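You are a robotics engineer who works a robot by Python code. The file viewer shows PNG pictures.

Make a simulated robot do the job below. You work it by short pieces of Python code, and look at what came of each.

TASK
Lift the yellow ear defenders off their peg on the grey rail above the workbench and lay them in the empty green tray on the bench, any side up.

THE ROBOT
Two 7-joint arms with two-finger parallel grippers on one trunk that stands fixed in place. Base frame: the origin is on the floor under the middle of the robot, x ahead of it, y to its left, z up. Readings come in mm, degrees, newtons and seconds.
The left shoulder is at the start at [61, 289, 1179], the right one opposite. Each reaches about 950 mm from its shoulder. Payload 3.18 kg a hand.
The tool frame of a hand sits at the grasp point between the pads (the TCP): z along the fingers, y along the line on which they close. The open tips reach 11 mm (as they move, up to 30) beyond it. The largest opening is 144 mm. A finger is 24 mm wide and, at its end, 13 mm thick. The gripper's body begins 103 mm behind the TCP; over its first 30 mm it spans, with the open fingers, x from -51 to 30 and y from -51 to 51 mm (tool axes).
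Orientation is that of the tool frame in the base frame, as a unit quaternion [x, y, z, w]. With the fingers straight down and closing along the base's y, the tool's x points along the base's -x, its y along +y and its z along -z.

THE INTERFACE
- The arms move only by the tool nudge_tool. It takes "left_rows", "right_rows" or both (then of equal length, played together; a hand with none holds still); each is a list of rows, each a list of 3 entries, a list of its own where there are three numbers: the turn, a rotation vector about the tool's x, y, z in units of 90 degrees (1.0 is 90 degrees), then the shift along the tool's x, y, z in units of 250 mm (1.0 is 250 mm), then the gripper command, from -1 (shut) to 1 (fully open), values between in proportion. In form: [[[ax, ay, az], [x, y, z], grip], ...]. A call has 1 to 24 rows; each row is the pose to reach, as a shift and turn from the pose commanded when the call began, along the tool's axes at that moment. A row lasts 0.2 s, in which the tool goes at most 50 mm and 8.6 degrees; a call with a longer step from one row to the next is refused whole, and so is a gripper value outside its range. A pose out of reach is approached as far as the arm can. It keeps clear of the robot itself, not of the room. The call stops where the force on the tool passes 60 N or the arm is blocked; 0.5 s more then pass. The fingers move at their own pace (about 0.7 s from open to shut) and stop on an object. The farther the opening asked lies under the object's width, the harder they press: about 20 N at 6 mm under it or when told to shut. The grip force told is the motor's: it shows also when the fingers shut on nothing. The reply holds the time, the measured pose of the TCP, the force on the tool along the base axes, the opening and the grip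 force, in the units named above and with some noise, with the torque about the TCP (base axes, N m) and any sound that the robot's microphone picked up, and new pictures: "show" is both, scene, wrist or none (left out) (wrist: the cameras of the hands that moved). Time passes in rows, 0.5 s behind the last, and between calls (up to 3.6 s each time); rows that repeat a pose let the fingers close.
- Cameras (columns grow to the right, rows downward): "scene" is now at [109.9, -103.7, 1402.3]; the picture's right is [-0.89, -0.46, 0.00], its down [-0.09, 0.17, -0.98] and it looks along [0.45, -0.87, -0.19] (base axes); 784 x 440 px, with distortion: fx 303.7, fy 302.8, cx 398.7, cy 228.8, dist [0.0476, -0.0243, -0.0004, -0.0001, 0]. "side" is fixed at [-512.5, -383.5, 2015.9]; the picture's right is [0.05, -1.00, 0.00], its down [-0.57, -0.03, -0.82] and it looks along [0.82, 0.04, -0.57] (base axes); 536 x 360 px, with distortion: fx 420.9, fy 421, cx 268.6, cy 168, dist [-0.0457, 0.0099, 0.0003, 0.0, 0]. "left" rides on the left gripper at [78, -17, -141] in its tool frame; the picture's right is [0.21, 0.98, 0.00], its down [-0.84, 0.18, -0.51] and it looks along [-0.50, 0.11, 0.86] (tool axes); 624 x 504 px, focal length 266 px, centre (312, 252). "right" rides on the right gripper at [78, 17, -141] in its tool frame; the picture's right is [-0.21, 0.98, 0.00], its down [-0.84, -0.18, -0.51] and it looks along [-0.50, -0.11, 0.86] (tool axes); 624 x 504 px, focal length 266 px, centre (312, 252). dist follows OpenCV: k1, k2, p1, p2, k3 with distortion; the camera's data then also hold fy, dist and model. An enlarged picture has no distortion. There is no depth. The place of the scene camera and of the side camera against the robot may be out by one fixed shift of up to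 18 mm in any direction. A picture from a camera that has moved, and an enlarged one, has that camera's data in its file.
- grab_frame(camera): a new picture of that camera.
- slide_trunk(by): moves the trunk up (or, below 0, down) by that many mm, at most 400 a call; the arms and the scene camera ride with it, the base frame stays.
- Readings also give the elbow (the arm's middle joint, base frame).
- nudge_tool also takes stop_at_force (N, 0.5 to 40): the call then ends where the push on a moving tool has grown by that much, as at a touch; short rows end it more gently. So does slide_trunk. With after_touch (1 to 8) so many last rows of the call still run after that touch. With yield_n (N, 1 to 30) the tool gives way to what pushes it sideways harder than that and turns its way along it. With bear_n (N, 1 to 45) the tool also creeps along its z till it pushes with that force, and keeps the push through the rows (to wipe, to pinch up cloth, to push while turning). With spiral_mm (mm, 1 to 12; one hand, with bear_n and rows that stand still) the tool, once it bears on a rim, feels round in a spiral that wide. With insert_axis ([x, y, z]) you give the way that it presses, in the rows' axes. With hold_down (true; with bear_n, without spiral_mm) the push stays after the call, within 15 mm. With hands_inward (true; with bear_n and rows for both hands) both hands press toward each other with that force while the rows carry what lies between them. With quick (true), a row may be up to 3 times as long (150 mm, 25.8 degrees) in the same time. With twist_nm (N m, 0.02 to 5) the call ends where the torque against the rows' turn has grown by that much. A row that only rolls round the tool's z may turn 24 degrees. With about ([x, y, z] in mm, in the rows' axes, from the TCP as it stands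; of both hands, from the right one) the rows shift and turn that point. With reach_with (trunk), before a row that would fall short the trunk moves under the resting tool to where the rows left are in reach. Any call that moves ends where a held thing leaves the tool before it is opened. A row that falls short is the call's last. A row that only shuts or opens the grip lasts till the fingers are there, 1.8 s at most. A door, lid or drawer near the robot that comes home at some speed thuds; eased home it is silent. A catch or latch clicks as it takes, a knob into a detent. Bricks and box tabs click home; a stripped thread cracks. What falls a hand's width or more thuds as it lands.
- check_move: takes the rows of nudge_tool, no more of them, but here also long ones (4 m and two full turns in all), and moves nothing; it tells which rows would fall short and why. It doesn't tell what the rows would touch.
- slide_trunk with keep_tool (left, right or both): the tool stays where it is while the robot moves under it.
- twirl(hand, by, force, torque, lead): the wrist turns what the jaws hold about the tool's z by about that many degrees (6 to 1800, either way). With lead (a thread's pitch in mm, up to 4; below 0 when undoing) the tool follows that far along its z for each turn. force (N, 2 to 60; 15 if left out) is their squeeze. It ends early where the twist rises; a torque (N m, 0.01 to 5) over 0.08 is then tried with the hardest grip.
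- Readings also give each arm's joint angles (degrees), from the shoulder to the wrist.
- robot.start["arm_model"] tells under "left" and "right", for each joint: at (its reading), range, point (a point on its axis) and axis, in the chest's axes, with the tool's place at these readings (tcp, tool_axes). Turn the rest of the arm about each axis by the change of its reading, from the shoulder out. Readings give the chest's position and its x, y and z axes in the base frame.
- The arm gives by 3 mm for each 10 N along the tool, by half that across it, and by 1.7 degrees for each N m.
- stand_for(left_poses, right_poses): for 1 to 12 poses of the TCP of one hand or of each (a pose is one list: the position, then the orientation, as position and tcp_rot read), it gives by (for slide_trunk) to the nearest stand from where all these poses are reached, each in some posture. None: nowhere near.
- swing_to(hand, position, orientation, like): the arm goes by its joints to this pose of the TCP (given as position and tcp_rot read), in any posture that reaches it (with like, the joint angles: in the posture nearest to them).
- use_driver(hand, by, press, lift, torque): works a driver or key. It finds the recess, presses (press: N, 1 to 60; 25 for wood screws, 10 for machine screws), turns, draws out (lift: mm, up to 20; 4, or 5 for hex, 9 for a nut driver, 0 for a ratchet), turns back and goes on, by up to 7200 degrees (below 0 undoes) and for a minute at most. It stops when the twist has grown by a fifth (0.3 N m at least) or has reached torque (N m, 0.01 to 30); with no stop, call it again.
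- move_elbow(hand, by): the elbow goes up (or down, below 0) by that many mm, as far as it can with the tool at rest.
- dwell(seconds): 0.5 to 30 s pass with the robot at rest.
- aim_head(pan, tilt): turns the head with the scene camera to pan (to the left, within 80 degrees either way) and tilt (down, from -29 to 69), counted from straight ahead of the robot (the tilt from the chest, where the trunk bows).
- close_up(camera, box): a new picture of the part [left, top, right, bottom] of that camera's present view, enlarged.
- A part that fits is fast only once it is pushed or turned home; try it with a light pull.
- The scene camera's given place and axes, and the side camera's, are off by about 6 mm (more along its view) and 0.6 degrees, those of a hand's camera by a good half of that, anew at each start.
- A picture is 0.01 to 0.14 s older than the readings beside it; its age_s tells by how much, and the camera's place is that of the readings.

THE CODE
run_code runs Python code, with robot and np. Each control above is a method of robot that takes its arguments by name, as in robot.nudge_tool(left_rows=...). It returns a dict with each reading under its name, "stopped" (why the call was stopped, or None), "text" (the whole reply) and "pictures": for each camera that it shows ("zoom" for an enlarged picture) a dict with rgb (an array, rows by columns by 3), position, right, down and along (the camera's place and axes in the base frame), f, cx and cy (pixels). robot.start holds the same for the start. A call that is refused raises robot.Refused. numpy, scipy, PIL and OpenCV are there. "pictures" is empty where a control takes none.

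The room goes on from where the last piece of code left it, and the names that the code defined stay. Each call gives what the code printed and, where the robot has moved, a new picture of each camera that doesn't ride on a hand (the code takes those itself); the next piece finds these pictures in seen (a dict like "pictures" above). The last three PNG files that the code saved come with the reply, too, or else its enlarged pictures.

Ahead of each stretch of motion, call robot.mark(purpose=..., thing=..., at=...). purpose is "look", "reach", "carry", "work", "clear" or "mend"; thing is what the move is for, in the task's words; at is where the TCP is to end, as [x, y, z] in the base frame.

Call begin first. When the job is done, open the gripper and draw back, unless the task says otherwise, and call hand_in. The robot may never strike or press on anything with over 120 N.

Request:
begin()

```text
The code runs in /workdir/runs/start0.
t: 0.0
left_position: [449.5, 289.2, 1347.5]
left_tcp_rot: [0.0, 1.0, 0.0, 0.0]
left_contact_force: [-0.4, 0.2, -0.9]
left_ft_torque: [-0.04, -0.01, 0.02]
left_opening: 144.0
left_grasp_force: 0.1
left_joint angles: [147.2, 38.3, -101.4, 81.3, -123.5, 163.6, 155.1]
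left_elbow: [241.8, 487.7, 1422.3]
right_position: [440.0, -190.8, 1312.3]
right_tcp_rot: [0.001, 1.0, 0.0, 0.0]
right_contact_force: [-0.2, -0.6, 0.5]
right_ft_torque: [0.01, 0.03, 0.0]
right_opening: 143.7
right_grasp_force: 0.0
right_joint angles: [148.1, 30.4, -104.6, 87.7, -94.0, 135.4, -172.5]
right_elbow: [254.6, -447.3, 1445.4]
trunk travel left (down, up): [-260.0, 109.0]
chest position: [41.0, 1.5, 1180.6]
chest axes: [[0.9987, 0.0, -0.0508], [0.0, 1.0, 0.0], [0.0508, 0.0, 0.9987]]
head pan, tilt: [-62.9, 11.1]
at 0 s; pictures: scene, side
```

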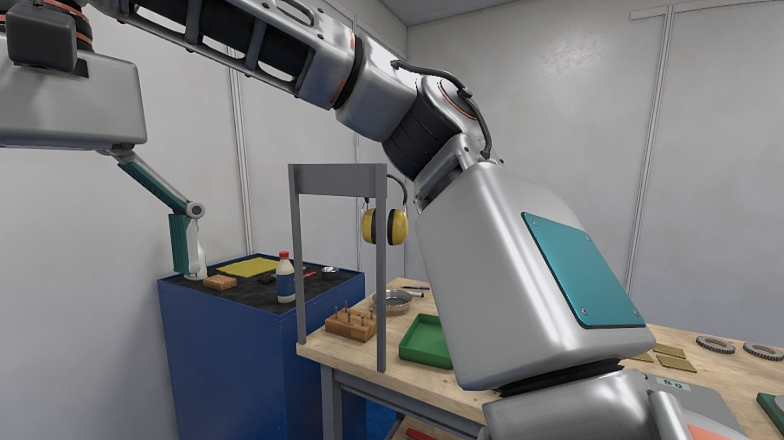

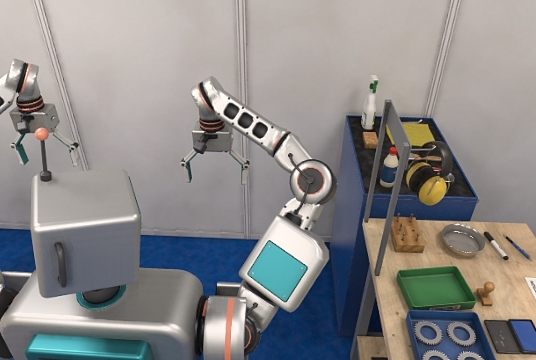

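```python
import json
print({k:v for k,v in robot.start.items() if k not in ('pictures',)})
for k,p in robot.start['pictures'].items():
    print(k,{a:b for a,b in p.items() if a!='rgb'})
r1=robot.close_up(camera='scene',box=[320,140,450,270])
r2=robot.close_up(camera='side',box=[360,90,480,220])
r3=robot.close_up(camera='side',box=[340,190,536,360])
for r in (r1,r2,r3):
    print(r['text']); print({a:b for a,b in r['pictures']['zoom'].items() if a!='rgb'})
```

```text
{'stopped': None, 'text': 't: 0.0\nleft_position: [449.5, 289.2, 1347.5]\nleft_tcp_rot: [0.0, 1.0, 0.0, 0.0]\nleft_contact_force: [-0.4, 0.2, -0.9]\nleft_ft_torque: [-0.04, -0.01, 0.02]\nleft_opening: 144.0\nleft_grasp_force: 0.1\nleft_joint angles: [147.2, 38.3, -101.4, 81.3, -123.5, 163.6, 155.1]\nleft_elbow: [241.8, 487.7, 1422.3]\nright_position: [440.0, -190.8, 1312.3]\nright_tcp_rot: [0.001, 1.0, 0.0, 0.0]\nright_contact_force: [-0.2, -0.6, 0.5]\nright_ft_torque: [0.01, 0.03, 0.0]\nright_opening: 143.7\nright_grasp_force: 0.0\nright_joint angles: [148.1, 30.4, -104.6, 87.7, -94.0, 135.4, -172.5]\nright_elbow: [254.6, -447.3, 1445.4]\ntrunk travel left (down, up): [-260.0, 109.0]\nchest position: [41.0, 1.5, 1180.6]\nchest axes: [[0.9987, 0.0, -0.0508], [0.0, 1.0, 0.0], [0.0508, 0.0, 0.9987]]\nhead pan, tilt: [-62.9, 11.1]', 't': 0.0, 'left_position': [449.5, 289.2, 1347.5], 'left_tcp_rot': [0.0, 1.0, 0.0, 0.0], 'left_contact_force': [-0.4, 0.2, -0.9], 'left_ft_torque': [-0.04, -0.01, 0.02], 'left_opening': 144.0, 'left_grasp_force': 0.1, 'left_joint angles': [147.2, 38.3, -101.4, 81.3, -123.5, 163.6, 155.1], 'left_elbow': [241.8, 487.7, 1422.3], 'right_position': [440.0, -190.8, 1312.3], 'right_tcp_rot': [0.001, 1.0, 0.0, 0.0], 'right_contact_force': [-0.2, -0.6, 0.5], 'right_ft_torque': [0.01, 0.03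, 0.0], 'right_opening': 143.7, 'right_grasp_force': 0.0, 'right_joint angles': [148.1, 30.4, -104.6, 87.7, -94.0, 135.4, -172.5], 'right_elbow': [254.6, -447.3, 1445.4], 'trunk travel left (down, up)': [-260.0, 109.0], 'chest position': [41.0, 1.5, 1180.6], 'chest axes': [[0.9987, 0.0, -0.0508], [0.0, 1.0, 0.0], [0.0508, 0.0, 0.9987]], 'head pan, tilt': [-62.9, 11.1], 'arm_model': {'left': {'at': [147.15, 38.28, -101.39, 81.31, -123.5, 163.6, 155.14], 'range': [[-66.0, 170.0], [-23.0, 147.0], [-147.0, 147.0], [2.0, 144.0], [-164.0, 164.0], [-164.0, 164.0], [-172.0, 172.0]], 'point': [[20.0, 215.6, 0.0], [20.0, 288.6, 0.0], [66.5, 356.2, 72.0], [190.5, 490.0, 252.7], [260.9, 441.1, 324.7], [387.5, 288.6, 438.5], [390.3, 288.6, 383.6]], 'axis': [[0.0, -1.0, 0.0], [-0.8401, 0.0, 0.5424], [-0.4258, -0.6195, -0.6595], [0.7572, 0.155, -0.6345], [-0.554, 0.6671, -0.4981], [-0.3891, 0.7857, 0.4809], [-0.0509, 0.0002, 0.9987]], 'slides': [False, False, False, False, False, False, False], 'tcp': [400.2, 288.6, 187.8], 'tool_axes': [[-0.9987, -0.0001, -0.0509], [-0.0001, 1.0, -0.0002], [0.0509, -0.0002, -0.9987]]}, 'right': {'at': [148.07, 30.42, -104.64, 87.69, -93.99, 135.42, -172.46], 'range': [[-66.0, 170.0], [-23.0, 147.0], [-147.0, 147.0], [2.0, 144.0], [-164.0, 164.0], [-164.0, 164.0], [-172.0, 172.0]], 'point': [[20.0, -215.6, 0.0], [20.0, -288.6, 0.0], [69.8, -343.9, 79.9], [200.8, -446.8, 275.2], [267.4, -376.2, 331.2], [379.7, -190.4, 402.3], [382.5, -190.3, 347.4]], 'axis': [[0.0, -1.0, 0.0], [0.8487, 0.0, -0.5289], [0.4561, -0.5063, 0.7319], [-0.7534, 0.218, 0.6203], [0.4917, 0.8132, 0.3114], [-0.0859, 0.8597, -0.5035], [0.0516, 0.0021, -0.9987]], 'slides': [False, False, False, False, False, False, False], 'tcp': [392.6, -189.9, 151.7], 'tool_axes': [[-0.9987, 0.0023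, -0.0516], [0.0021, 1.0, 0.0022], [0.0516, 0.0021, -0.9987]]}}}
scene {'position': array([ 109.9, -103.7, 1402.3]), 'right': array([-0.8898, -0.4563,  0.    ]), 'down': array([-0.0875,  0.1706, -0.9815]), 'along': array([ 0.4479, -0.8733, -0.1917]), 'f': 303.7, 'cx': 398.7, 'cy': 228.8, 'fy': 302.8, 'dist': array([ 0.0476, -0.0243, -0.0004, -0.0001,  0.    ]), 'model': 'radial', 'age_s': 0.036}
right {'position': array([ 362.3, -173.1, 1452.9]), 'right': array([0.2112, 0.9774, 0.0029]), 'down': array([ 0.8413, -0.1833,  0.5087]), 'along': array([ 0.4977, -0.1051, -0.861 ]), 'f': 265.8, 'cx': 312.0, 'cy': 252.0, 'age_s': 0.025}
left {'position': array([ 372.1,  272. , 1490. ]), 'right': array([-0.2094,  0.9779, -0.001 ]), 'down': array([0.8424, 0.1809, 0.5074]), 'along': array([ 0.4964,  0.1055, -0.8616]), 'f': 265.8, 'cx': 312.0, 'cy': 252.0, 'age_s': 0.055}
side {'position': array([-512.5, -383.5, 2015.9]), 'right': array([ 0.0531, -0.9986,  0.    ]), 'down': array([-0.5692, -0.0303, -0.8216]), 'along': array([ 0.8205,  0.0436, -0.57  ]), 'f': 420.9, 'cx': 268.6, 'cy': 168.0, 'fy': 421.0, 'dist': array([-0.0457,  0.0099,  0.0003,  0.    ,  0.    ]), 'model': 'radial', 'age_s': 0.077}
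3.41 times; it has an f, cx and cy of its own
{'position': array([ 109.9, -103.7, 1402.3]), 'right': array([-0.8898, -0.4563,  0.    ]), 'down': array([-0.0875,  0.1706, -0.9815]), 'along': array([ 0.4479, -0.8733, -0.1917]), 'f': 1036.0, 'cx': 438.3, 'cy': 302.3, 'age_s': 0.036}
2.71 times; it has an f, cx and cy of its own
{'position': array([-512.5, -383.5, 2015.9]), 'right': array([ 0.0531, -0.9986,  0.    ]), 'down': array([-0.5692, -0.0303, -0.8216]), 'along': array([ 0.8205,  0.0436, -0.57  ]), 'f': 1142.4, 'cx': -147.0, 'cy': 214.5, 'age_s': 0.077}
2.05 times; it has an f, cx and cy of its own
{'position': array([-512.5, -383.5, 2015.9]), 'right': array([ 0.0531, -0.9986,  0.    ]), 'down': array([-0.5692, -0.0303, -0.8216]), 'along': array([ 0.8205,  0.0436, -0.57  ]), 'f': 860.9, 'cx': -70.5, 'cy': -45.2, 'age_s': 0.077}
at 0 s; pictures: 002_zoom.png, 003_zoom.png, 004_zoom.png
```

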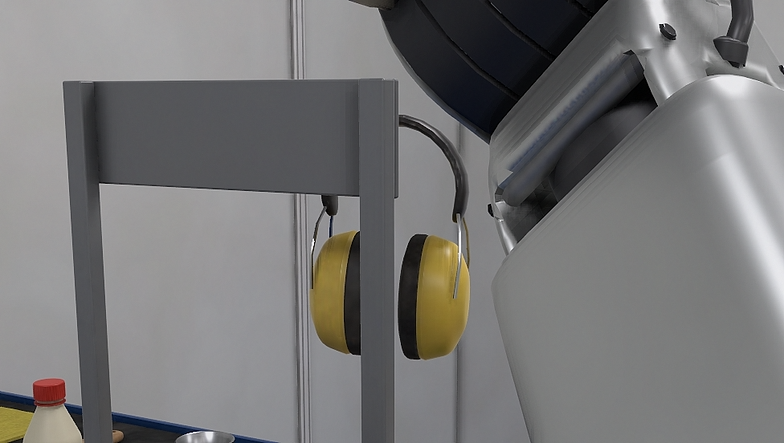

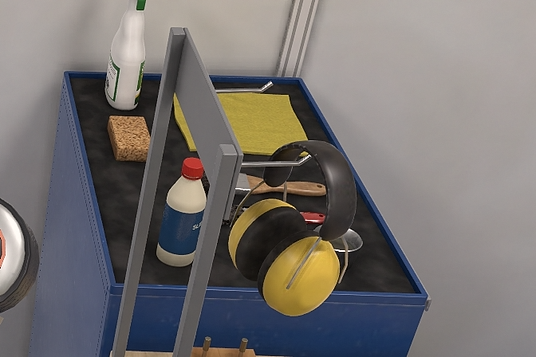

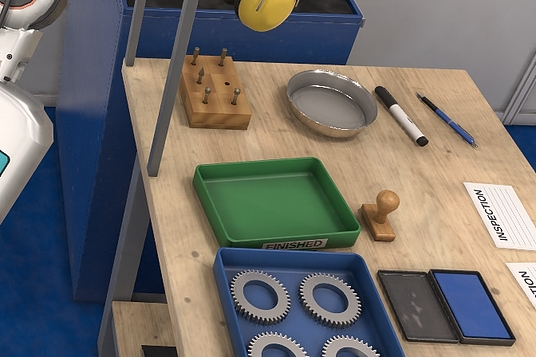

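```python
import cv2
from PIL import Image
def ray(p,u,v):
    if 'dist' in p and p.get('dist') is not None:
        K=np.array([[p['f'],0,p['cx']],[0,p.get('fy',p['f']),p['cy']],[0,0,1.]])
        x,y=cv2.undistortPoints(np.array([[[u,v]]],float),K,np.array(p['dist'],float))[0,0]
    else:
        x=(u-p['cx'])/p['f'];y=(v-p['cy'])/p['f']
    d=x*np.array(p['right'])+y*np.array(p['down'])+np.array(p['along'])
    return np.array(p['position'],float),d/np.linalg.norm(d)
def tri(*obs):
    A=np.zeros((3,3));b=np.zeros(3);rs=[ray(*o) for o in obs]
    for o,d in rs:
        M=np.eye(3)-np.outer(d,d);A+=M;b+=M@o
    X=np.linalg.solve(A,b)
    return X.round(1),[round(float(np.linalg.norm(np.cross(X-o,d))),1) for o,d in rs]
def plane(p,u,v,ax,val):
    o,d=ray(p,u,v);return (o+d*(val-o[ax])/d[ax]).round(1)
def proj(p,X):
    X=np.array(X,float)-p['position'];c=np.array([X@p['right'],X@p['down'],X@p['along']])
    if 'dist' in p:
        K=np.array([[p['f'],0,p['cx']],[0,p.get('fy',p['f']),p['cy']],[0,0,1.]])
        return cv2.projectPoints(c[None],np.zeros(3),np.zeros(3),K,np.array(p['dist'],float))[0][0,0].round(1)
    return np.array([p['cx']+p['f']*c[0]/c[2],p['cy']+p['f']*c[1]/c[2]]).round(1)
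def save(p,name,s=2):
    im=Image.fromarray(p['rgb']);im.resize((int(im.width*s),int(im.height*s)),Image.LANCZOS).save(name)
z1=r1['pictures']['zoom'];z2=r2['pictures']['zoom'];z3=r3['pictures']['zoom']
z4=robot.close_up(camera='scene',box=[280,270,480,400])['pictures']['zoom']
z5=robot.close_up(camera='side',box=[385,135,465,210])['pictures']['zoom']
z6=robot.close_up(camera='scene',box=[600,310,784,440])['pictures']['zoom']
save(z4,'a.png',1.5);save(z5,'b.png',2);save(z6,'c.png',1)
```

```text
at 0 s; pictures: a.png, b.png, c.png
```

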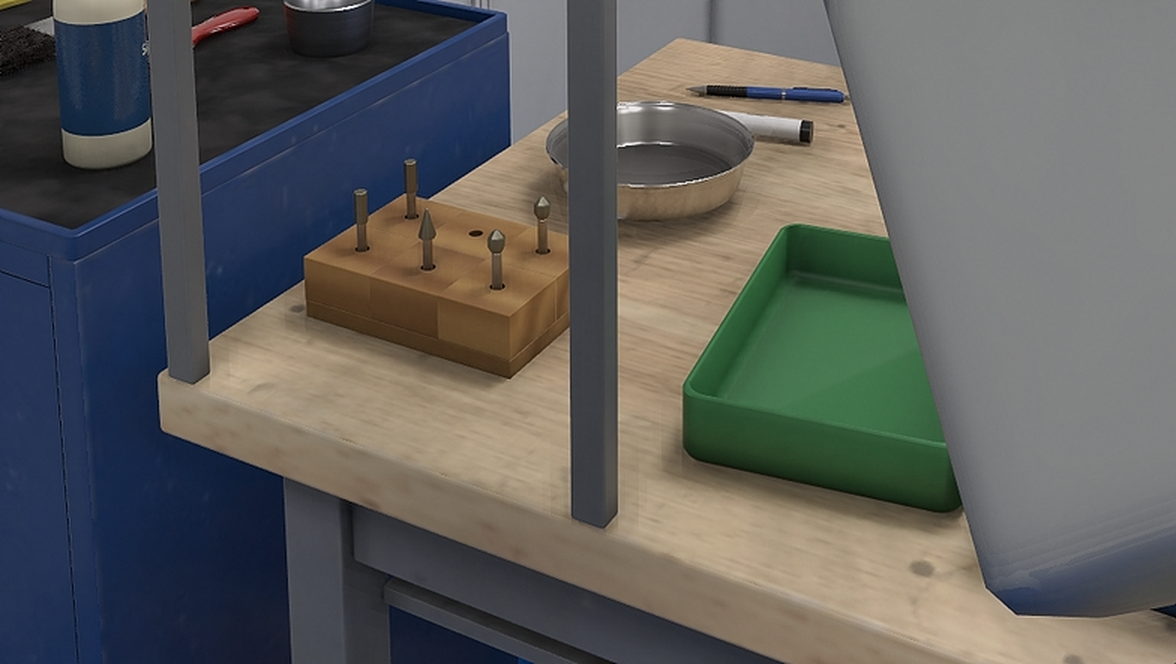

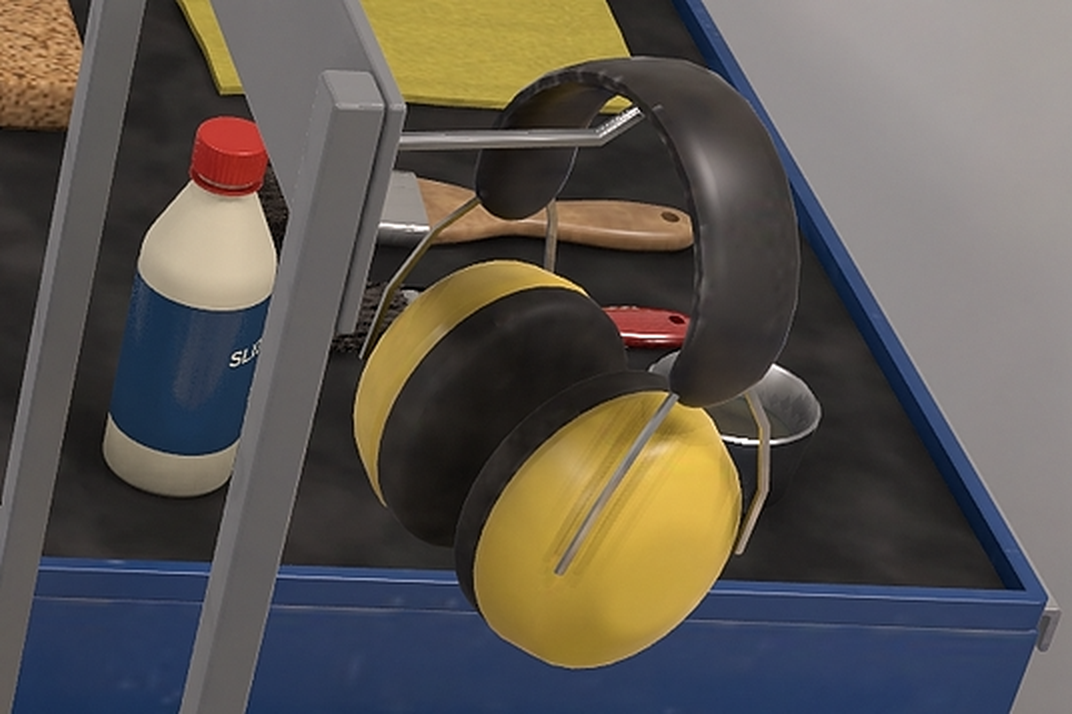

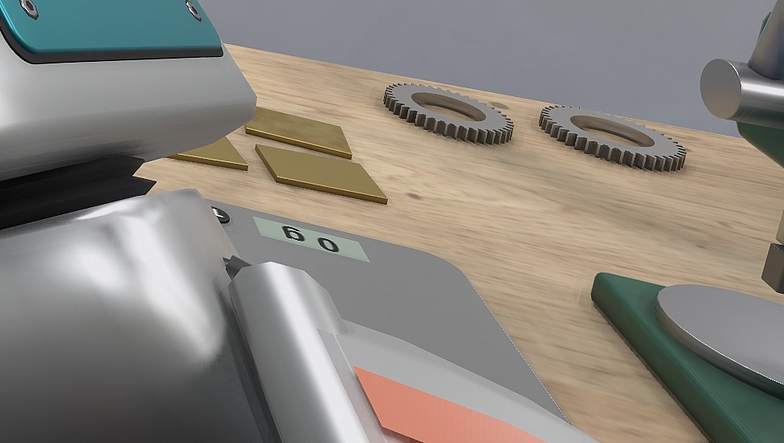

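```python
print('near post foot',tri((z4,604/1.5,528/1.5),(z3,149,176)))
print('far post foot',tri((z4,192/1.5,383/1.5),(z3,126,66)))
print('near post top',tri((z1,384,80),(z5,333/2,107/2)))
print('far post top',tri((z1,64,82),(z2,170,28)))
print('near wire pivot',tri((z1,454,297),(z5,558/2,573/2)))
print('near band end',tri((z1,459,217),(z5,676/2,396/2)))
print('far band end',tri((z1,331,214),(z5,480/2,200/2)))
print('far wire pivot',tri((z1,312,288),(z5,362/2,357/2)))
print('bottle cap',tri((z1,49,383),(z5,230/2,135/2)))
print('tray corner far-left(+x,+y)',tri((z4,686/1.5,386/1.5),(z3,197,168)))
print('tray corner (+x,-y)',tri((z4,790/1.5,226/1.5),(z3,318,159)))
print('tray corner (-x,+y)',tri((z4,950/1.5,448/1.5),(z3,229,243)))
print('bench corner',tri((z4,678/1.5,39/1.5),(z3,465,70)))
print('pen tip',tri((z4,688/1.5,90/1.5),(z3,417,93)))
z7=robot.close_up(camera='side',box=[385,255,505,335])['pictures']['zoom']
z8=robot.close_up(camera='scene',box=[345,160,425,250])['pictures']['zoom']
save(z7,'a.png',2);save(z8,'b.png',2)
```

```text
near post foot (array([ 458.5, -692.8,  905.7]), [5.0, 5.0])
far post foot (array([ 724.9, -691.5,  907.7]), [4.5, 4.5])
near post top (array([ 458.5, -697.5, 1419.4]), [5.9, 5.9])
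far post top (array([ 743.4, -696.6, 1420.4]), [6.1, 6.1])
near wire pivot (array([ 453.3, -791.8, 1260.2]), [5.2, 5.2])
near band end (array([ 462.6, -816.7, 1319. ]), [6.7, 6.7])
far band end (array([ 559.4, -783.1, 1321.5]), [9.1, 9.1])
far wire pivot (array([ 557.4, -755.2, 1264.8]), [5.8, 5.8])
bottle cap (array([ 900.5, -800.1, 1135.2]), [6.6, 6.6])
tray corner far-left(+x,+y) (array([ 448. , -762.4,  944.1]), [3.0, 3.0])
tray corner (+x,-y) (array([ 478.3, -963.9,  939.1]), [5.9, 5.9])
tray corner (-x,+y) (array([ 312.4, -783.2,  937.1]), [2.4, 2.4])
bench corner (array([  751.5, -1333.5,   900. ]), [7.8, 7.8])
pen tip (array([  679.1, -1213.5,   905.2]), [6.6, 6.6])
at 0 s; pictures: a.png, b.png
```

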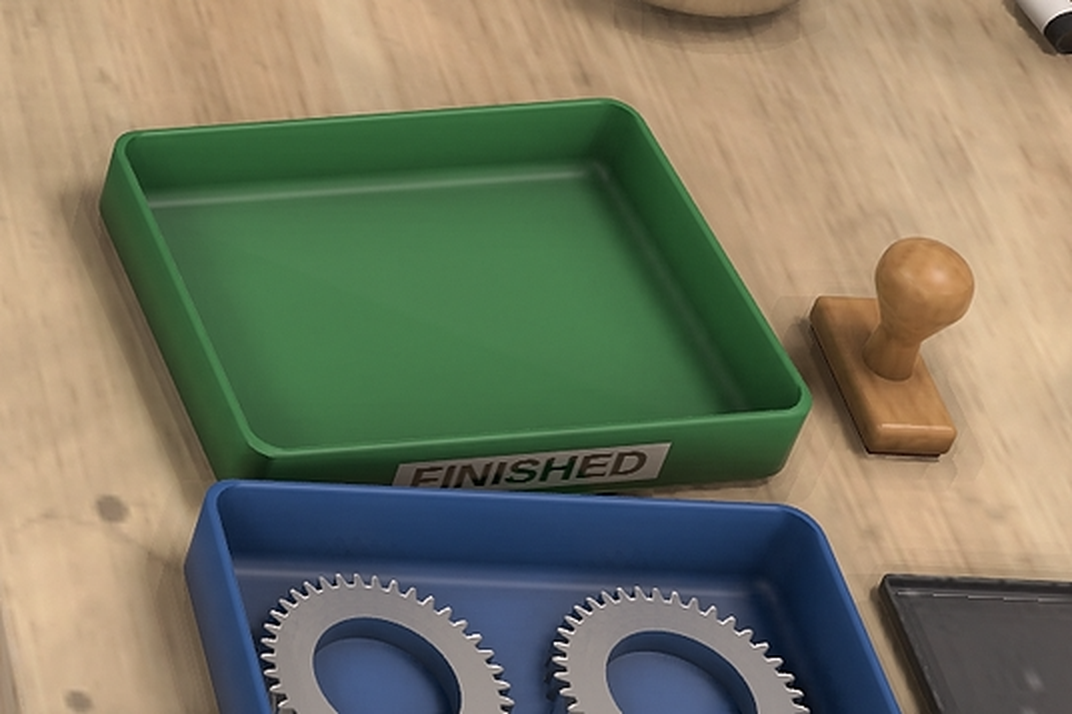

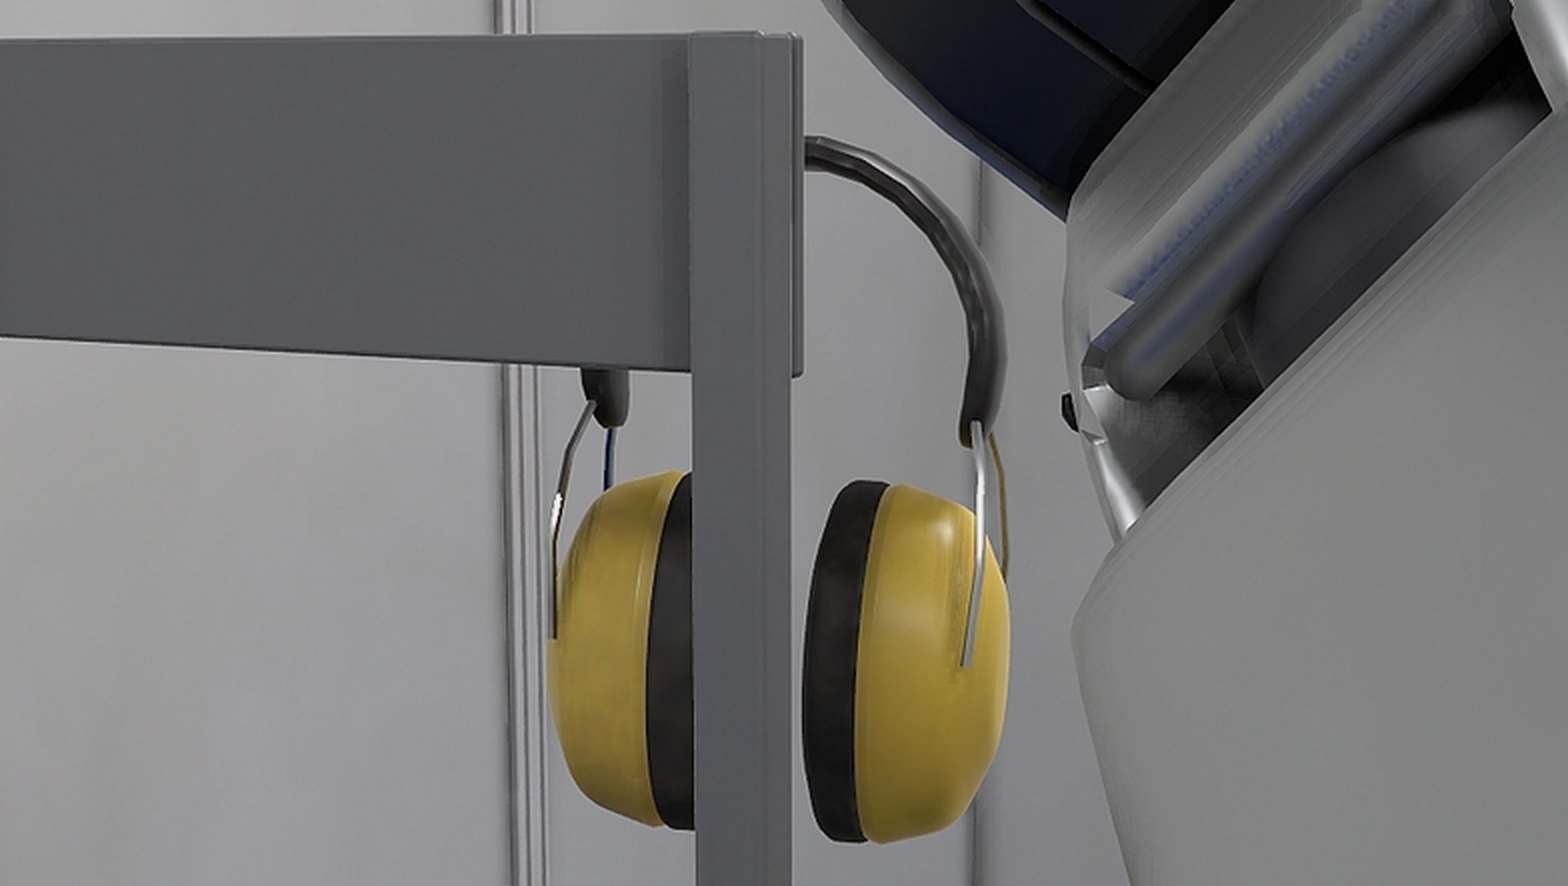

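```python
g1=robot.close_up(camera='side',box=[165,100,275,195])['pictures']['zoom']
g2=robot.close_up(camera='side',box=[0,80,110,180])['pictures']['zoom']
g3=robot.grab_frame(camera='right')['pictures']['right']
save(g1,'a.png',2);save(g2,'b.png',2);save(g3,'c.png',1.5)
print({a:b for a,b in g1.items() if a!='rgb'})
```

```text
{'position': array([-512.5, -383.5, 2015.9]), 'right': array([ 0.0531, -0.9986,  0.    ]), 'down': array([-0.5692, -0.0303, -0.8216]), 'along': array([ 0.8205,  0.0436, -0.57  ]), 'f': 1576.8, 'cx': 450.7, 'cy': 255.8, 'age_s': 0.077}
at 0 s; pictures: a.png, b.png, c.png
```

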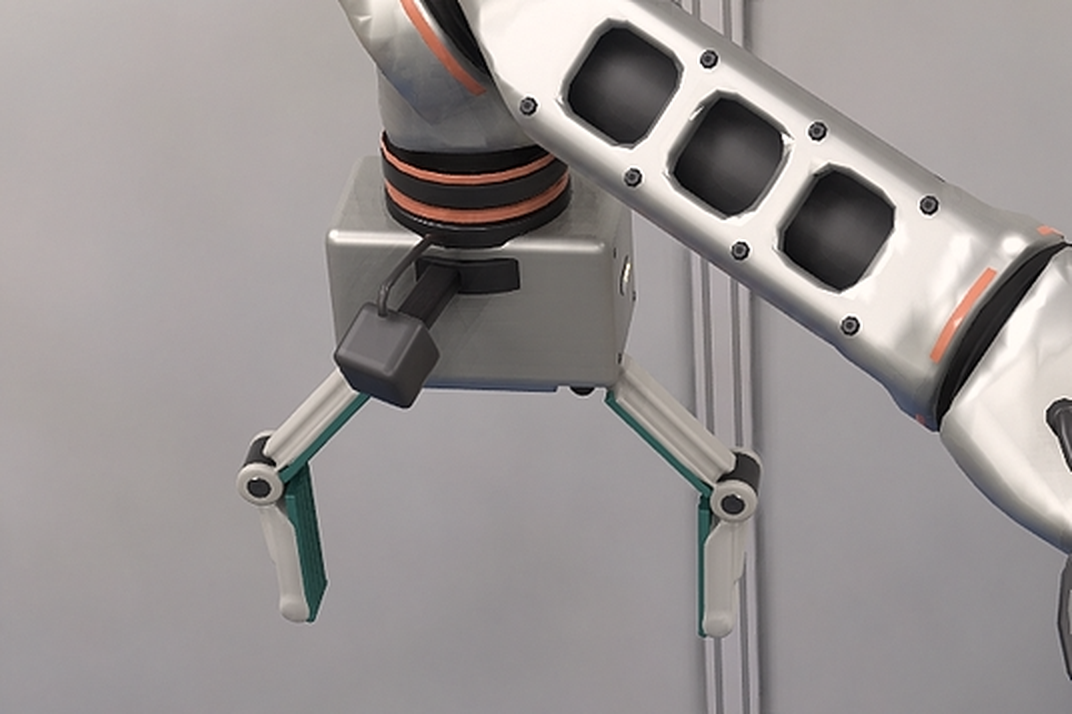

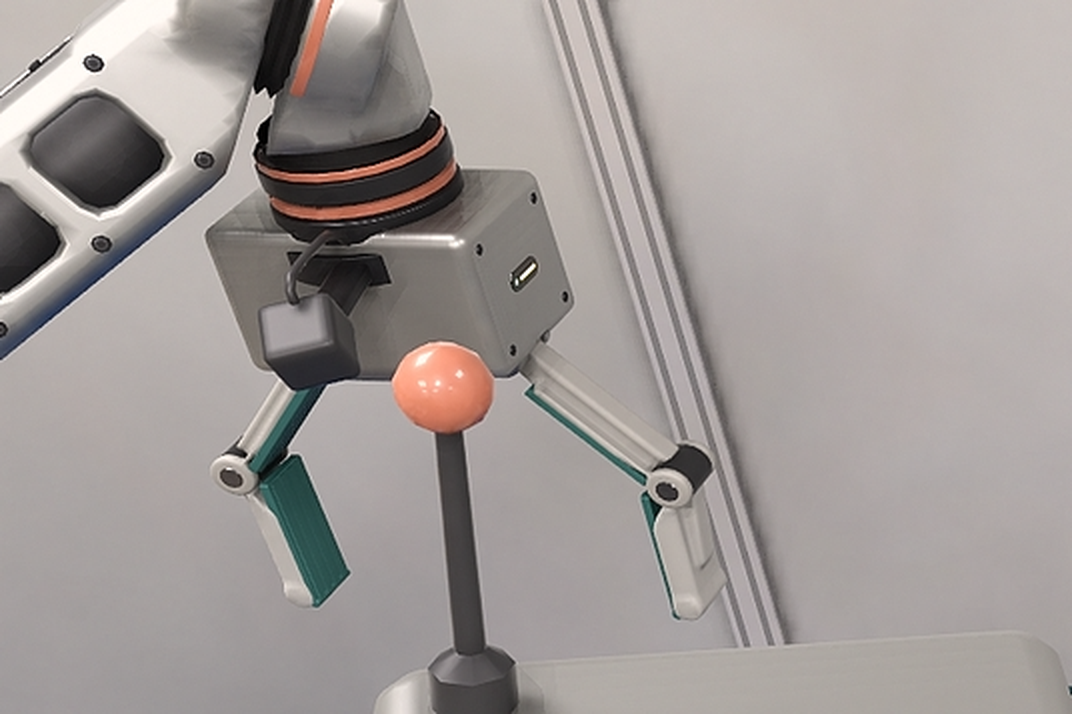

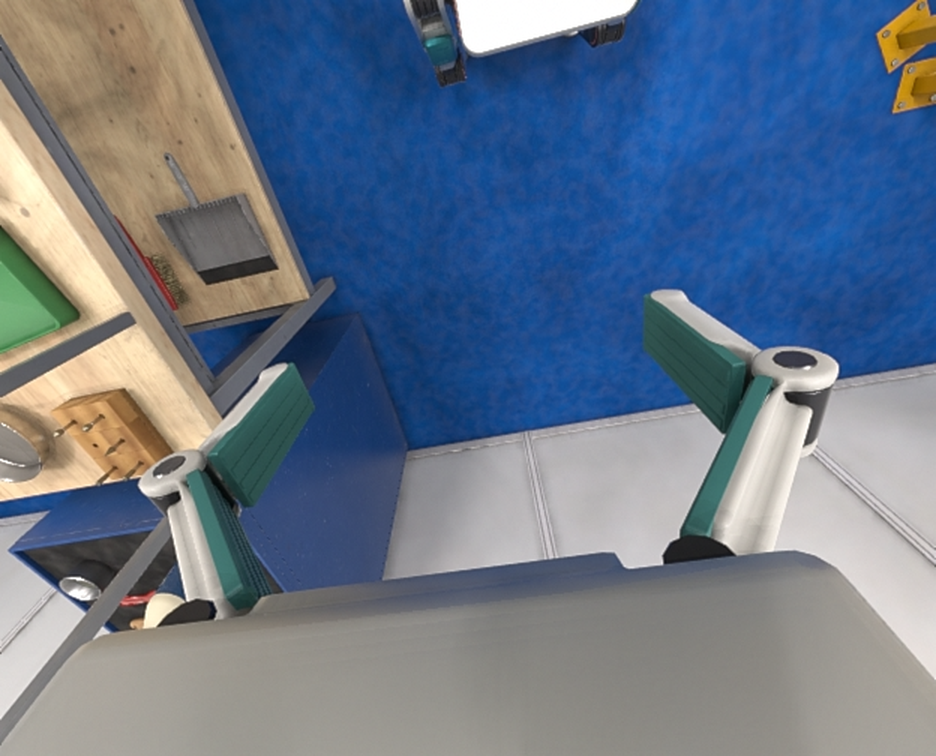

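```python
h1=robot.close_up(camera='right',box=[0,140,160,340])['pictures']['zoom']
s1=robot.close_up(camera='side',box=[355,205,445,285])['pictures']['zoom']
c1=robot.close_up(camera='scene',box=[285,290,425,380])['pictures']['zoom']
save(h1,'a.png',2);save(s1,'b.png',2);save(c1,'c.png',2)
for p in (h1,s1,c1):print(p['rgb'].shape,{a:b for a,b in p.items() if a!='rgb'})
```

```text
(504, 624, 3) {'position': array([ 362.3, -173.1, 1452.9]), 'right': array([0.2112, 0.9774, 0.0029]), 'down': array([ 0.8413, -0.1833,  0.5087]), 'along': array([ 0.4977, -0.1051, -0.861 ]), 'f': 669.8, 'cx': 786.2, 'cy': 282.2, 'age_s': 0.025}
(357, 536, 3) {'position': array([-512.5, -383.5, 2015.9]), 'right': array([ 0.0531, -0.9986,  0.    ]), 'down': array([-0.5692, -0.0303, -0.8216]), 'along': array([ 0.8205,  0.0436, -0.57  ]), 'f': 1852.7, 'cx': -315.1, 'cy': -163.2, 'age_s': 0.077}
(443, 784, 3) {'position': array([ 109.9, -103.7, 1402.3]), 'right': array([-0.8898, -0.4563,  0.    ]), 'down': array([-0.0875,  0.1706, -0.9815]), 'along': array([ 0.4479, -0.8733, -0.1917]), 'f': 1509.8, 'cx': 607.2, 'cy': -303.3, 'age_s': 0.036}
at 0 s; pictures: a.png, b.png, c.png
```

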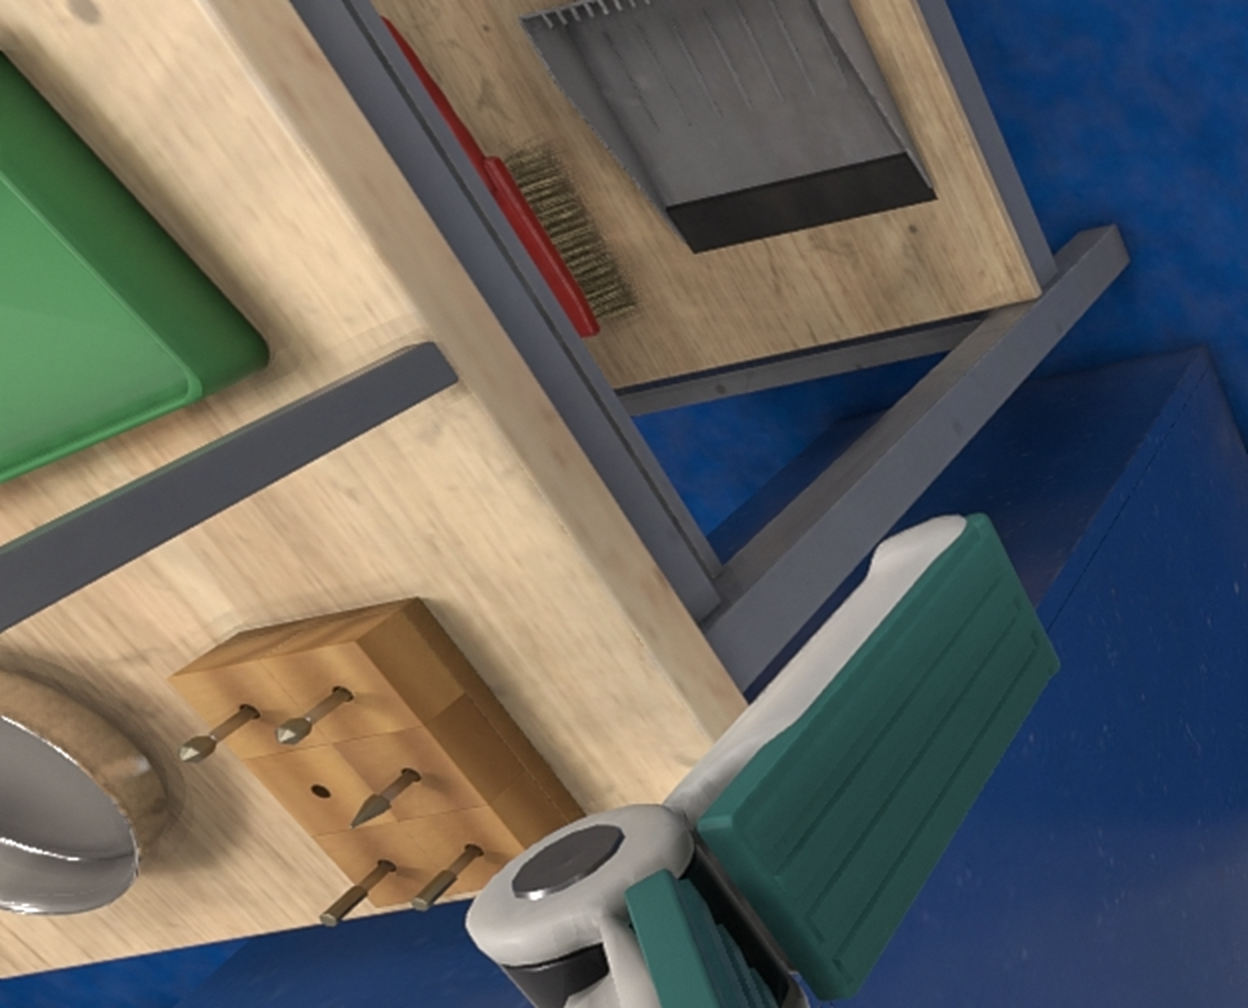

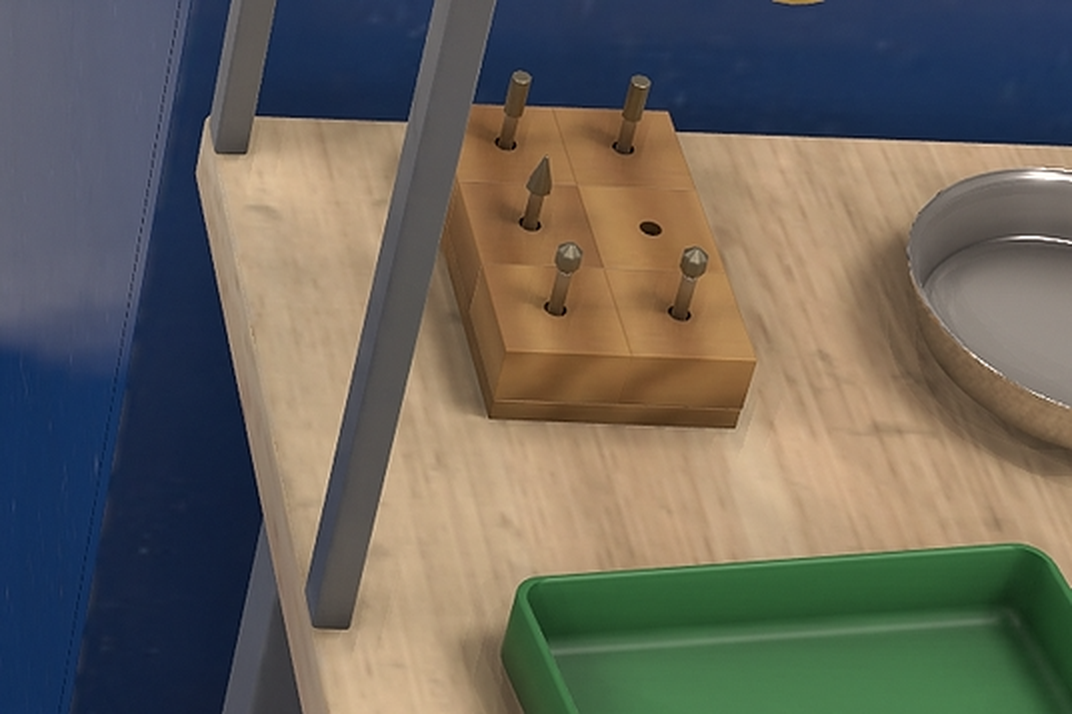

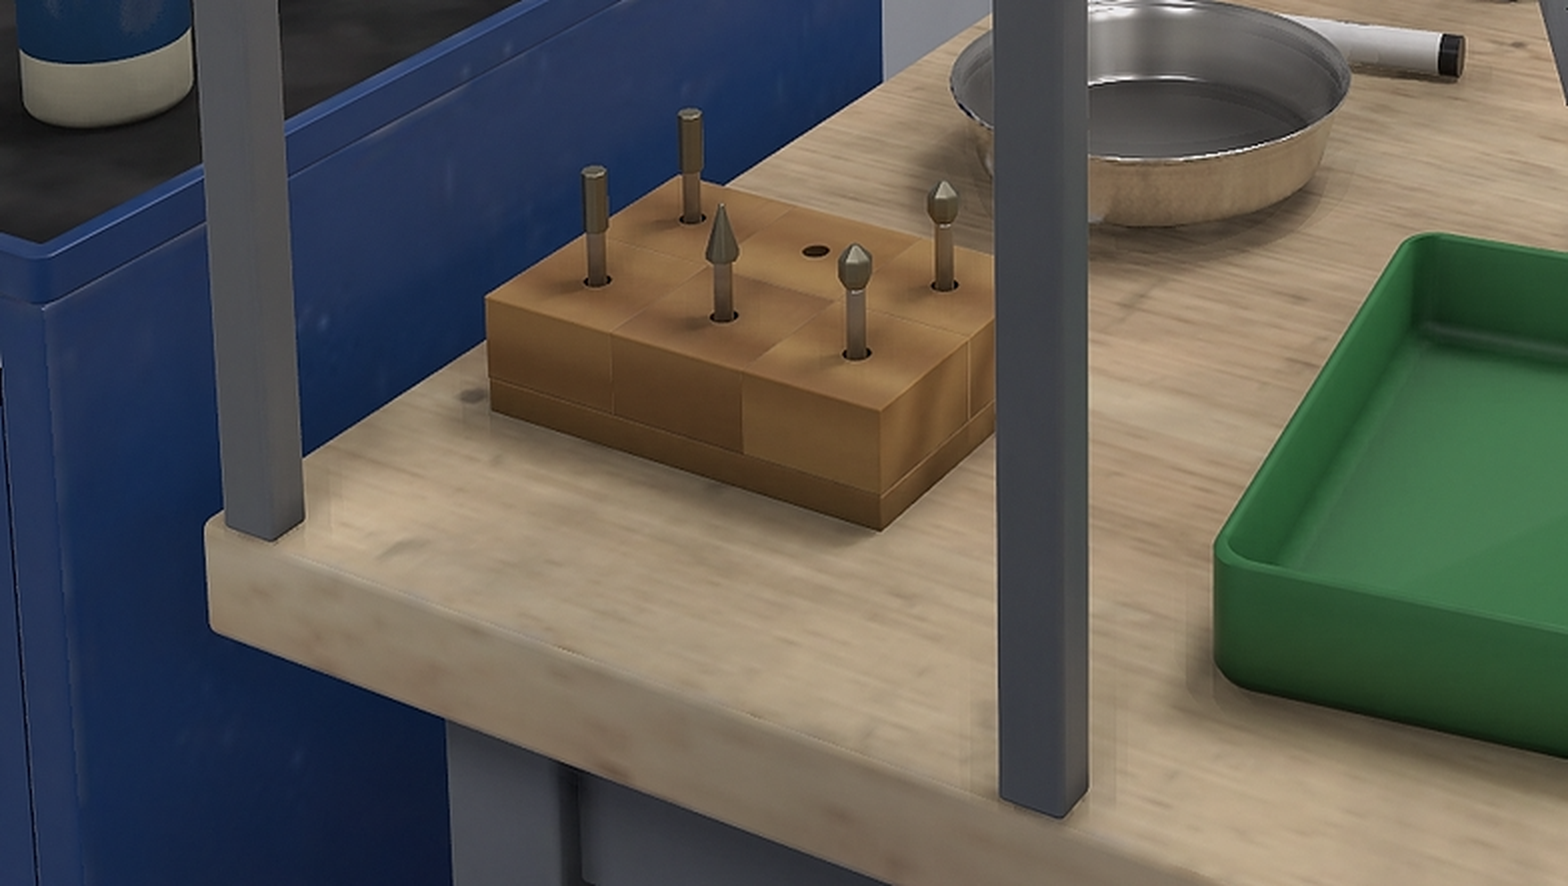

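```python
from scipy.optimize import least_squares
from scipy.spatial.transform import Rotation as Rot
S0=robot.start['pictures']
kz=robot.close_up(camera='scene',box=[140,170,250,290])['pictures']['zoom']
save(kz,'a.png',2)
# observations: name -> list of (camkey,pic,u,v)
def O(k,p,u,v,s=1): return (k,p,(u+0.5)/s-0.5,(v+0.5)/s-0.5)
obs={
'hole':[O('h',h1,320,791,2),O('s',s1,650,229,2),O('c',c1,816,251,2)],
'cone':[O('h',h1,352,826,2),O('s',s1,546,156,2),O('c',c1,722,203,2)],
'blk_top':[O('h',h1,357,643,2),O('s',s1,506,350,2),O('c',c1,880,410,2)],
'blk_bot':[O('h',h1,417,597,2),O('s',s1,490,417,2),O('c',c1,882,530,2)],
'post_foot':[O('h',h1,434,342,2),O('s',s1,313,628,2),O('c',c1,1063,818,2)],
'fpost_foot':[O('s',s1,216,153,2),O('c',c1,274,541,2)],
'blk_top2':[O('h',h1,172,677,2),O('s',s1,756,359,2)],
'post_top':[O('c',z8,756,32,2),O('s',z5,333,107,2)],
'npivot':[O('c',z8,966,665,2),O('s',z5,558,573,2)],
'fpivot':[O('c',z8,553,638,2),O('s',z5,362,357,2)],
'nend':[O('c',z8,977,423,2),O('s',z5,675,396,2)],
'fend':[O('c',z8,594,401,2),O('s',z5,479,200,2)],
'board_lo':[O('c',z8,803,375,2),O('s',z5,355,334,2)],
'board_hi':[O('c',z8,802,36,2),O('s',z5,403,108,2)],
'pen':[O('c',z4,688,90,1.5),O('s',z3,417,93)],
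'kn_r-':[O('s',g1,731,503,2),O('c',S0['scene'],196,210),O('h',g3,170,466,1.5)],
'kn_r+':[O('s',g1,258,487,2),O('h',g3,795,359,1.5)],
}
for n,o in obs.items(): print(n,tri(*[x[1:] for x in o]))
```

```text
hole (array([ 648.3, -857.2,  943.2]), [3.4, 4.1, 7.1])
cone (array([ 648.8, -807.8,  980.8]), [2.8, 4.3, 7.0])
blk_top (array([ 576. , -784.1,  942. ]), [3.7, 3.9, 7.2])
blk_bot (array([ 575.4, -783.8,  904. ]), [3.5, 4.1, 7.2])
post_foot (array([ 462.3, -695.2,  903. ]), [3.7, 3.5, 6.7])
fpost_foot (array([ 723.9, -691.3,  907.8]), [5.0, 5.0])
blk_top2 (array([ 577.7, -880.9,  944.6]), [0.6, 0.6])
post_top (array([ 459.4, -697.3, 1419.9]), [5.2, 5.2])
npivot (array([ 453. , -791.7, 1260. ]), [5.7, 5.7])
fpivot (array([ 557.9, -755.3, 1264.5]), [5.9, 5.9])
nend (array([ 461.8, -815.4, 1320.8]), [5.8, 5.8])
fend (array([ 560.4, -781.2, 1325. ]), [5.7, 5.7])
board_lo (array([ 459.6, -717.7, 1341.5]), [5.6, 5.6])
board_hi (array([ 459. , -716.9, 1419.7]), [5.8, 5.8])
pen (array([  679.3, -1213.6,   905.3]), [6.5, 6.5])
kn_r- (array([ 422. , -274.8, 1365.5]), [3.9, 4.7, 1.2])
kn_r+ (array([ 428.6,  -98.3, 1362.6]), [2.2, 2.2])
at 0 s; pictures: a.png
```

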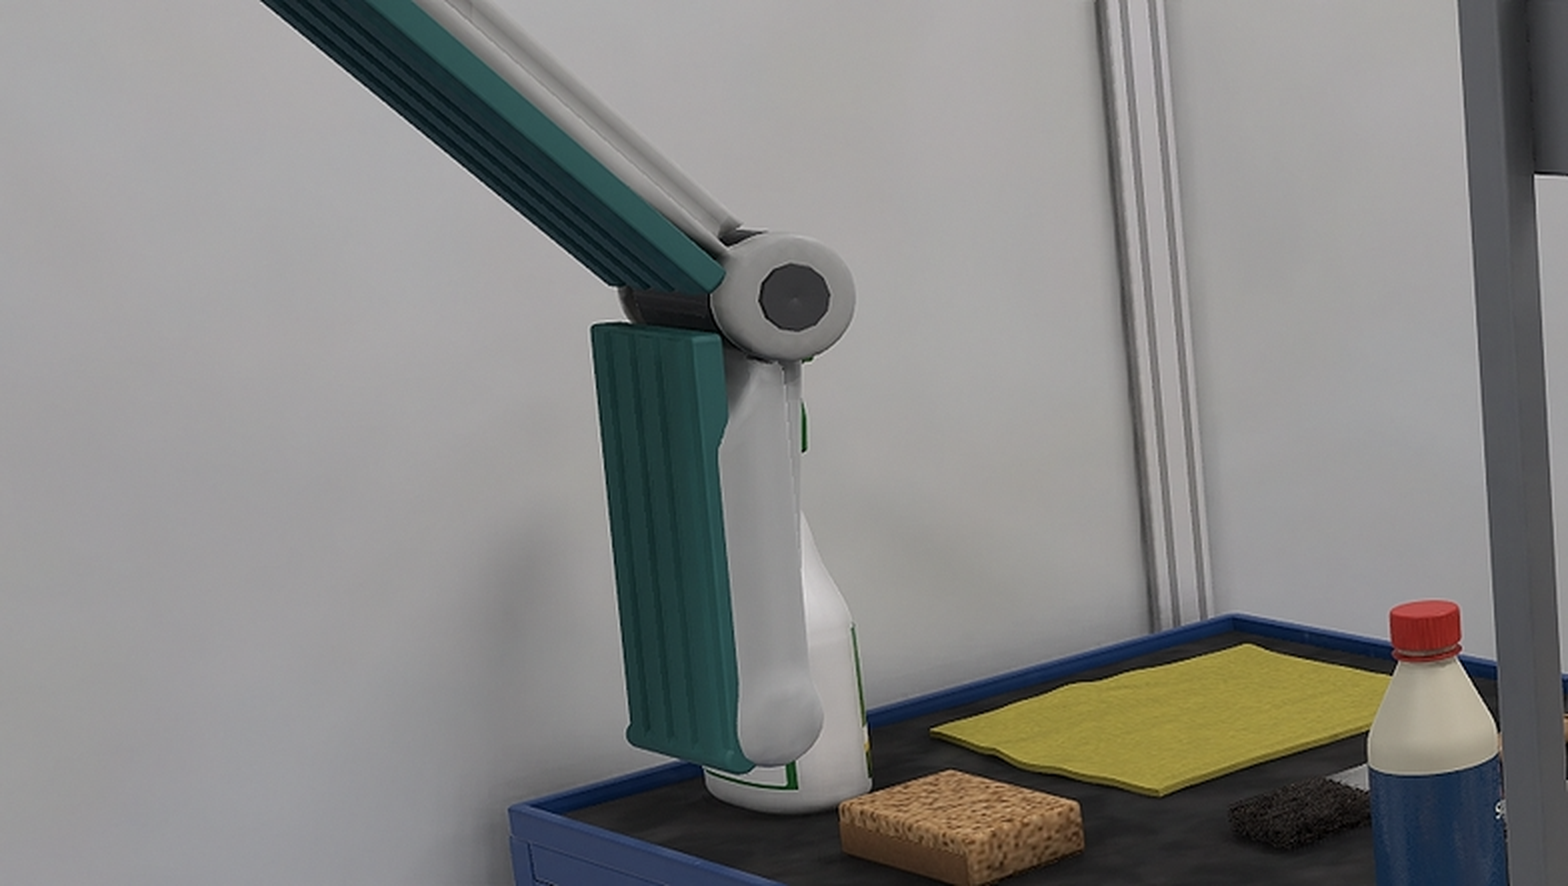

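```python
obs['kn_r-'][1]=O('c',kz,795,298,2)
obs['kn_l+']=[O('s',g2,229,477,2)];obs['kn_l-']=[O('s',g2,664,491,2)]
def corr(p,k,cal):
    q=dict(p);R=Rot.from_rotvec(np.radians(cal[k][3:])).as_matrix()
    if k=='h':
        B=np.array([p['right'],p['down'],p['along']]).T
        q['position']=p['position']+B@cal[k][:3]; B2=B@R
    else:
        B=np.array([p['right'],p['down'],p['along']]).T
        q['position']=p['position']+B@cal[k][:3]+cal['w']; B2=B@R
    q['right'],q['down'],q['along']=B2.T
    return q
def pr(p,X):
    X=np.array(X,float)-p['position'];c=np.array([X@p['right'],X@p['down'],X@p['along']])
    x,y=c[0]/c[2],c[1]/c[2]
    if 'dist' in p:
        k1,k2,p1,p2,k3=p['dist'];r2=x*x+y*y;g=1+k1*r2+k2*r2*r2
        x,y=x*g+2*p1*x*y+p2*(r2+2*x*x),y*g+p1*(r2+2*y*y)+2*p2*x*y
    return np.array([p['cx']+p['f']*x,p['cy']+p.get('fy',p['f'])*y])
def pose(r,h='right'): return np.array(r[h+'_position'],float),Rot.from_quat(r[h+'_tcp_rot']).as_matrix()
def bundle(obs,X0=None):
    names=[n for n in obs if not n.startswith('kn_')]
    x0=np.concatenate([np.zeros(21),[13,85,-50]]+[tri(*[x[1:] for x in obs[n]])[0] for n in names])
    def unpack(x):
        cal={'w':x[:3],'c':x[3:9],'s':x[9:15],'h':x[15:21]};kn=x[21:24]
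        P={n:x[24+3*i:27+3*i] for i,n in enumerate(names)}
        for h,hn in (('r','right'),('l','left')):
            p,R=pose(robot.start,hn)
            P['kn_%s+'%h]=p+R@kn;P['kn_%s-'%h]=p+R@(kn*[1,-1,1])
        return cal,P,kn
    def res(x):
        cal,P,kn=unpack(x);r=[cal['w']/8,cal['c']/[3,3,5,.35,.35,.35],cal['s']/[3,3,5,.35,.35,.35],cal['h']/[2,2,3,.2,.2,.2],[(kn[0]-13)/1.5]]
        for n,ol in obs.items():
            for k,p,u,v in ol:
                q=corr(p,k,cal);d=np.linalg.norm(P[n]-q['position'])
                sig=max(0.8,0.8*q['f']/d*(1.0 if n.startswith('kn') else 0.5))
                r.append((pr(q,P[n])-[u,v])/sig)
        r.append((P['post_top']-P['post_foot'])[:2]/0.7)
        r.append([(P['post_foot'][2]-P['blk_bot'][2])/0.7,(P['post_foot'][2]-P['fpost_foot'][2])/0.7,(P['hole'][2]-P['blk_top'][2])/.7])
        return np.concatenate(r)
    s=least_squares(res,x0,loss='soft_l1',x_scale='jac')
    cal,P,kn=unpack(s.x);return cal,P,kn,s
cal,P,kn,s=bundle(obs)
np.set_printoptions(precision=2,suppress=True,linewidth=160)
print(cal,kn,s.cost,np.abs(s.fun).max())
for n in P:print(n,P[n].round(1))
```

```text
{'w': array([ 7.26, -0.03, -0.67]), 'c': array([-1.28, -1.89,  2.2 ,  0.25, -0.17, -0.33]), 's': array([-0.41,  2.02,  0.74, -0.15,  0.27, -0.14]), 'h': array([-1.06,  1.28,  1.46,  0.  ,  0.08, -0.16])} [ 13.87  86.48 -51.98] 7.980491530764362 1.087596367447361
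hole [ 657.2 -864.6  940. ]
cone [ 657.1 -814.4  978.2]
blk_top [ 583.3 -790.3  939.7]
blk_bot [ 583.2 -790.7  900.9]
post_foot [ 468.8 -701.1  900.9]
fpost_foot [ 738.1 -700.8  901.1]
blk_top2 [ 584.1 -889.9  938.4]
post_top [ 469.  -700.9 1419.4]
npivot [ 463.  -797.4 1259.3]
fpivot [ 568.3 -760.6 1263.2]
nend [ 471.8 -820.6 1320.4]
fend [ 570.7 -786.1 1324.2]
board_lo [ 469.4 -722.2 1340.8]
board_hi [ 468.6 -720.5 1419.3]
pen [  692.2 -1225.7   902.6]
kn_r+ [ 426.3 -104.3 1364.3]
kn_r- [ 426.  -277.3 1364.3]
kn_l+ [ 435.6  375.7 1399.5]
kn_l- [ 435.6  202.7 1399.5]
at 0 s; pictures: none, as the robot has not moved
```

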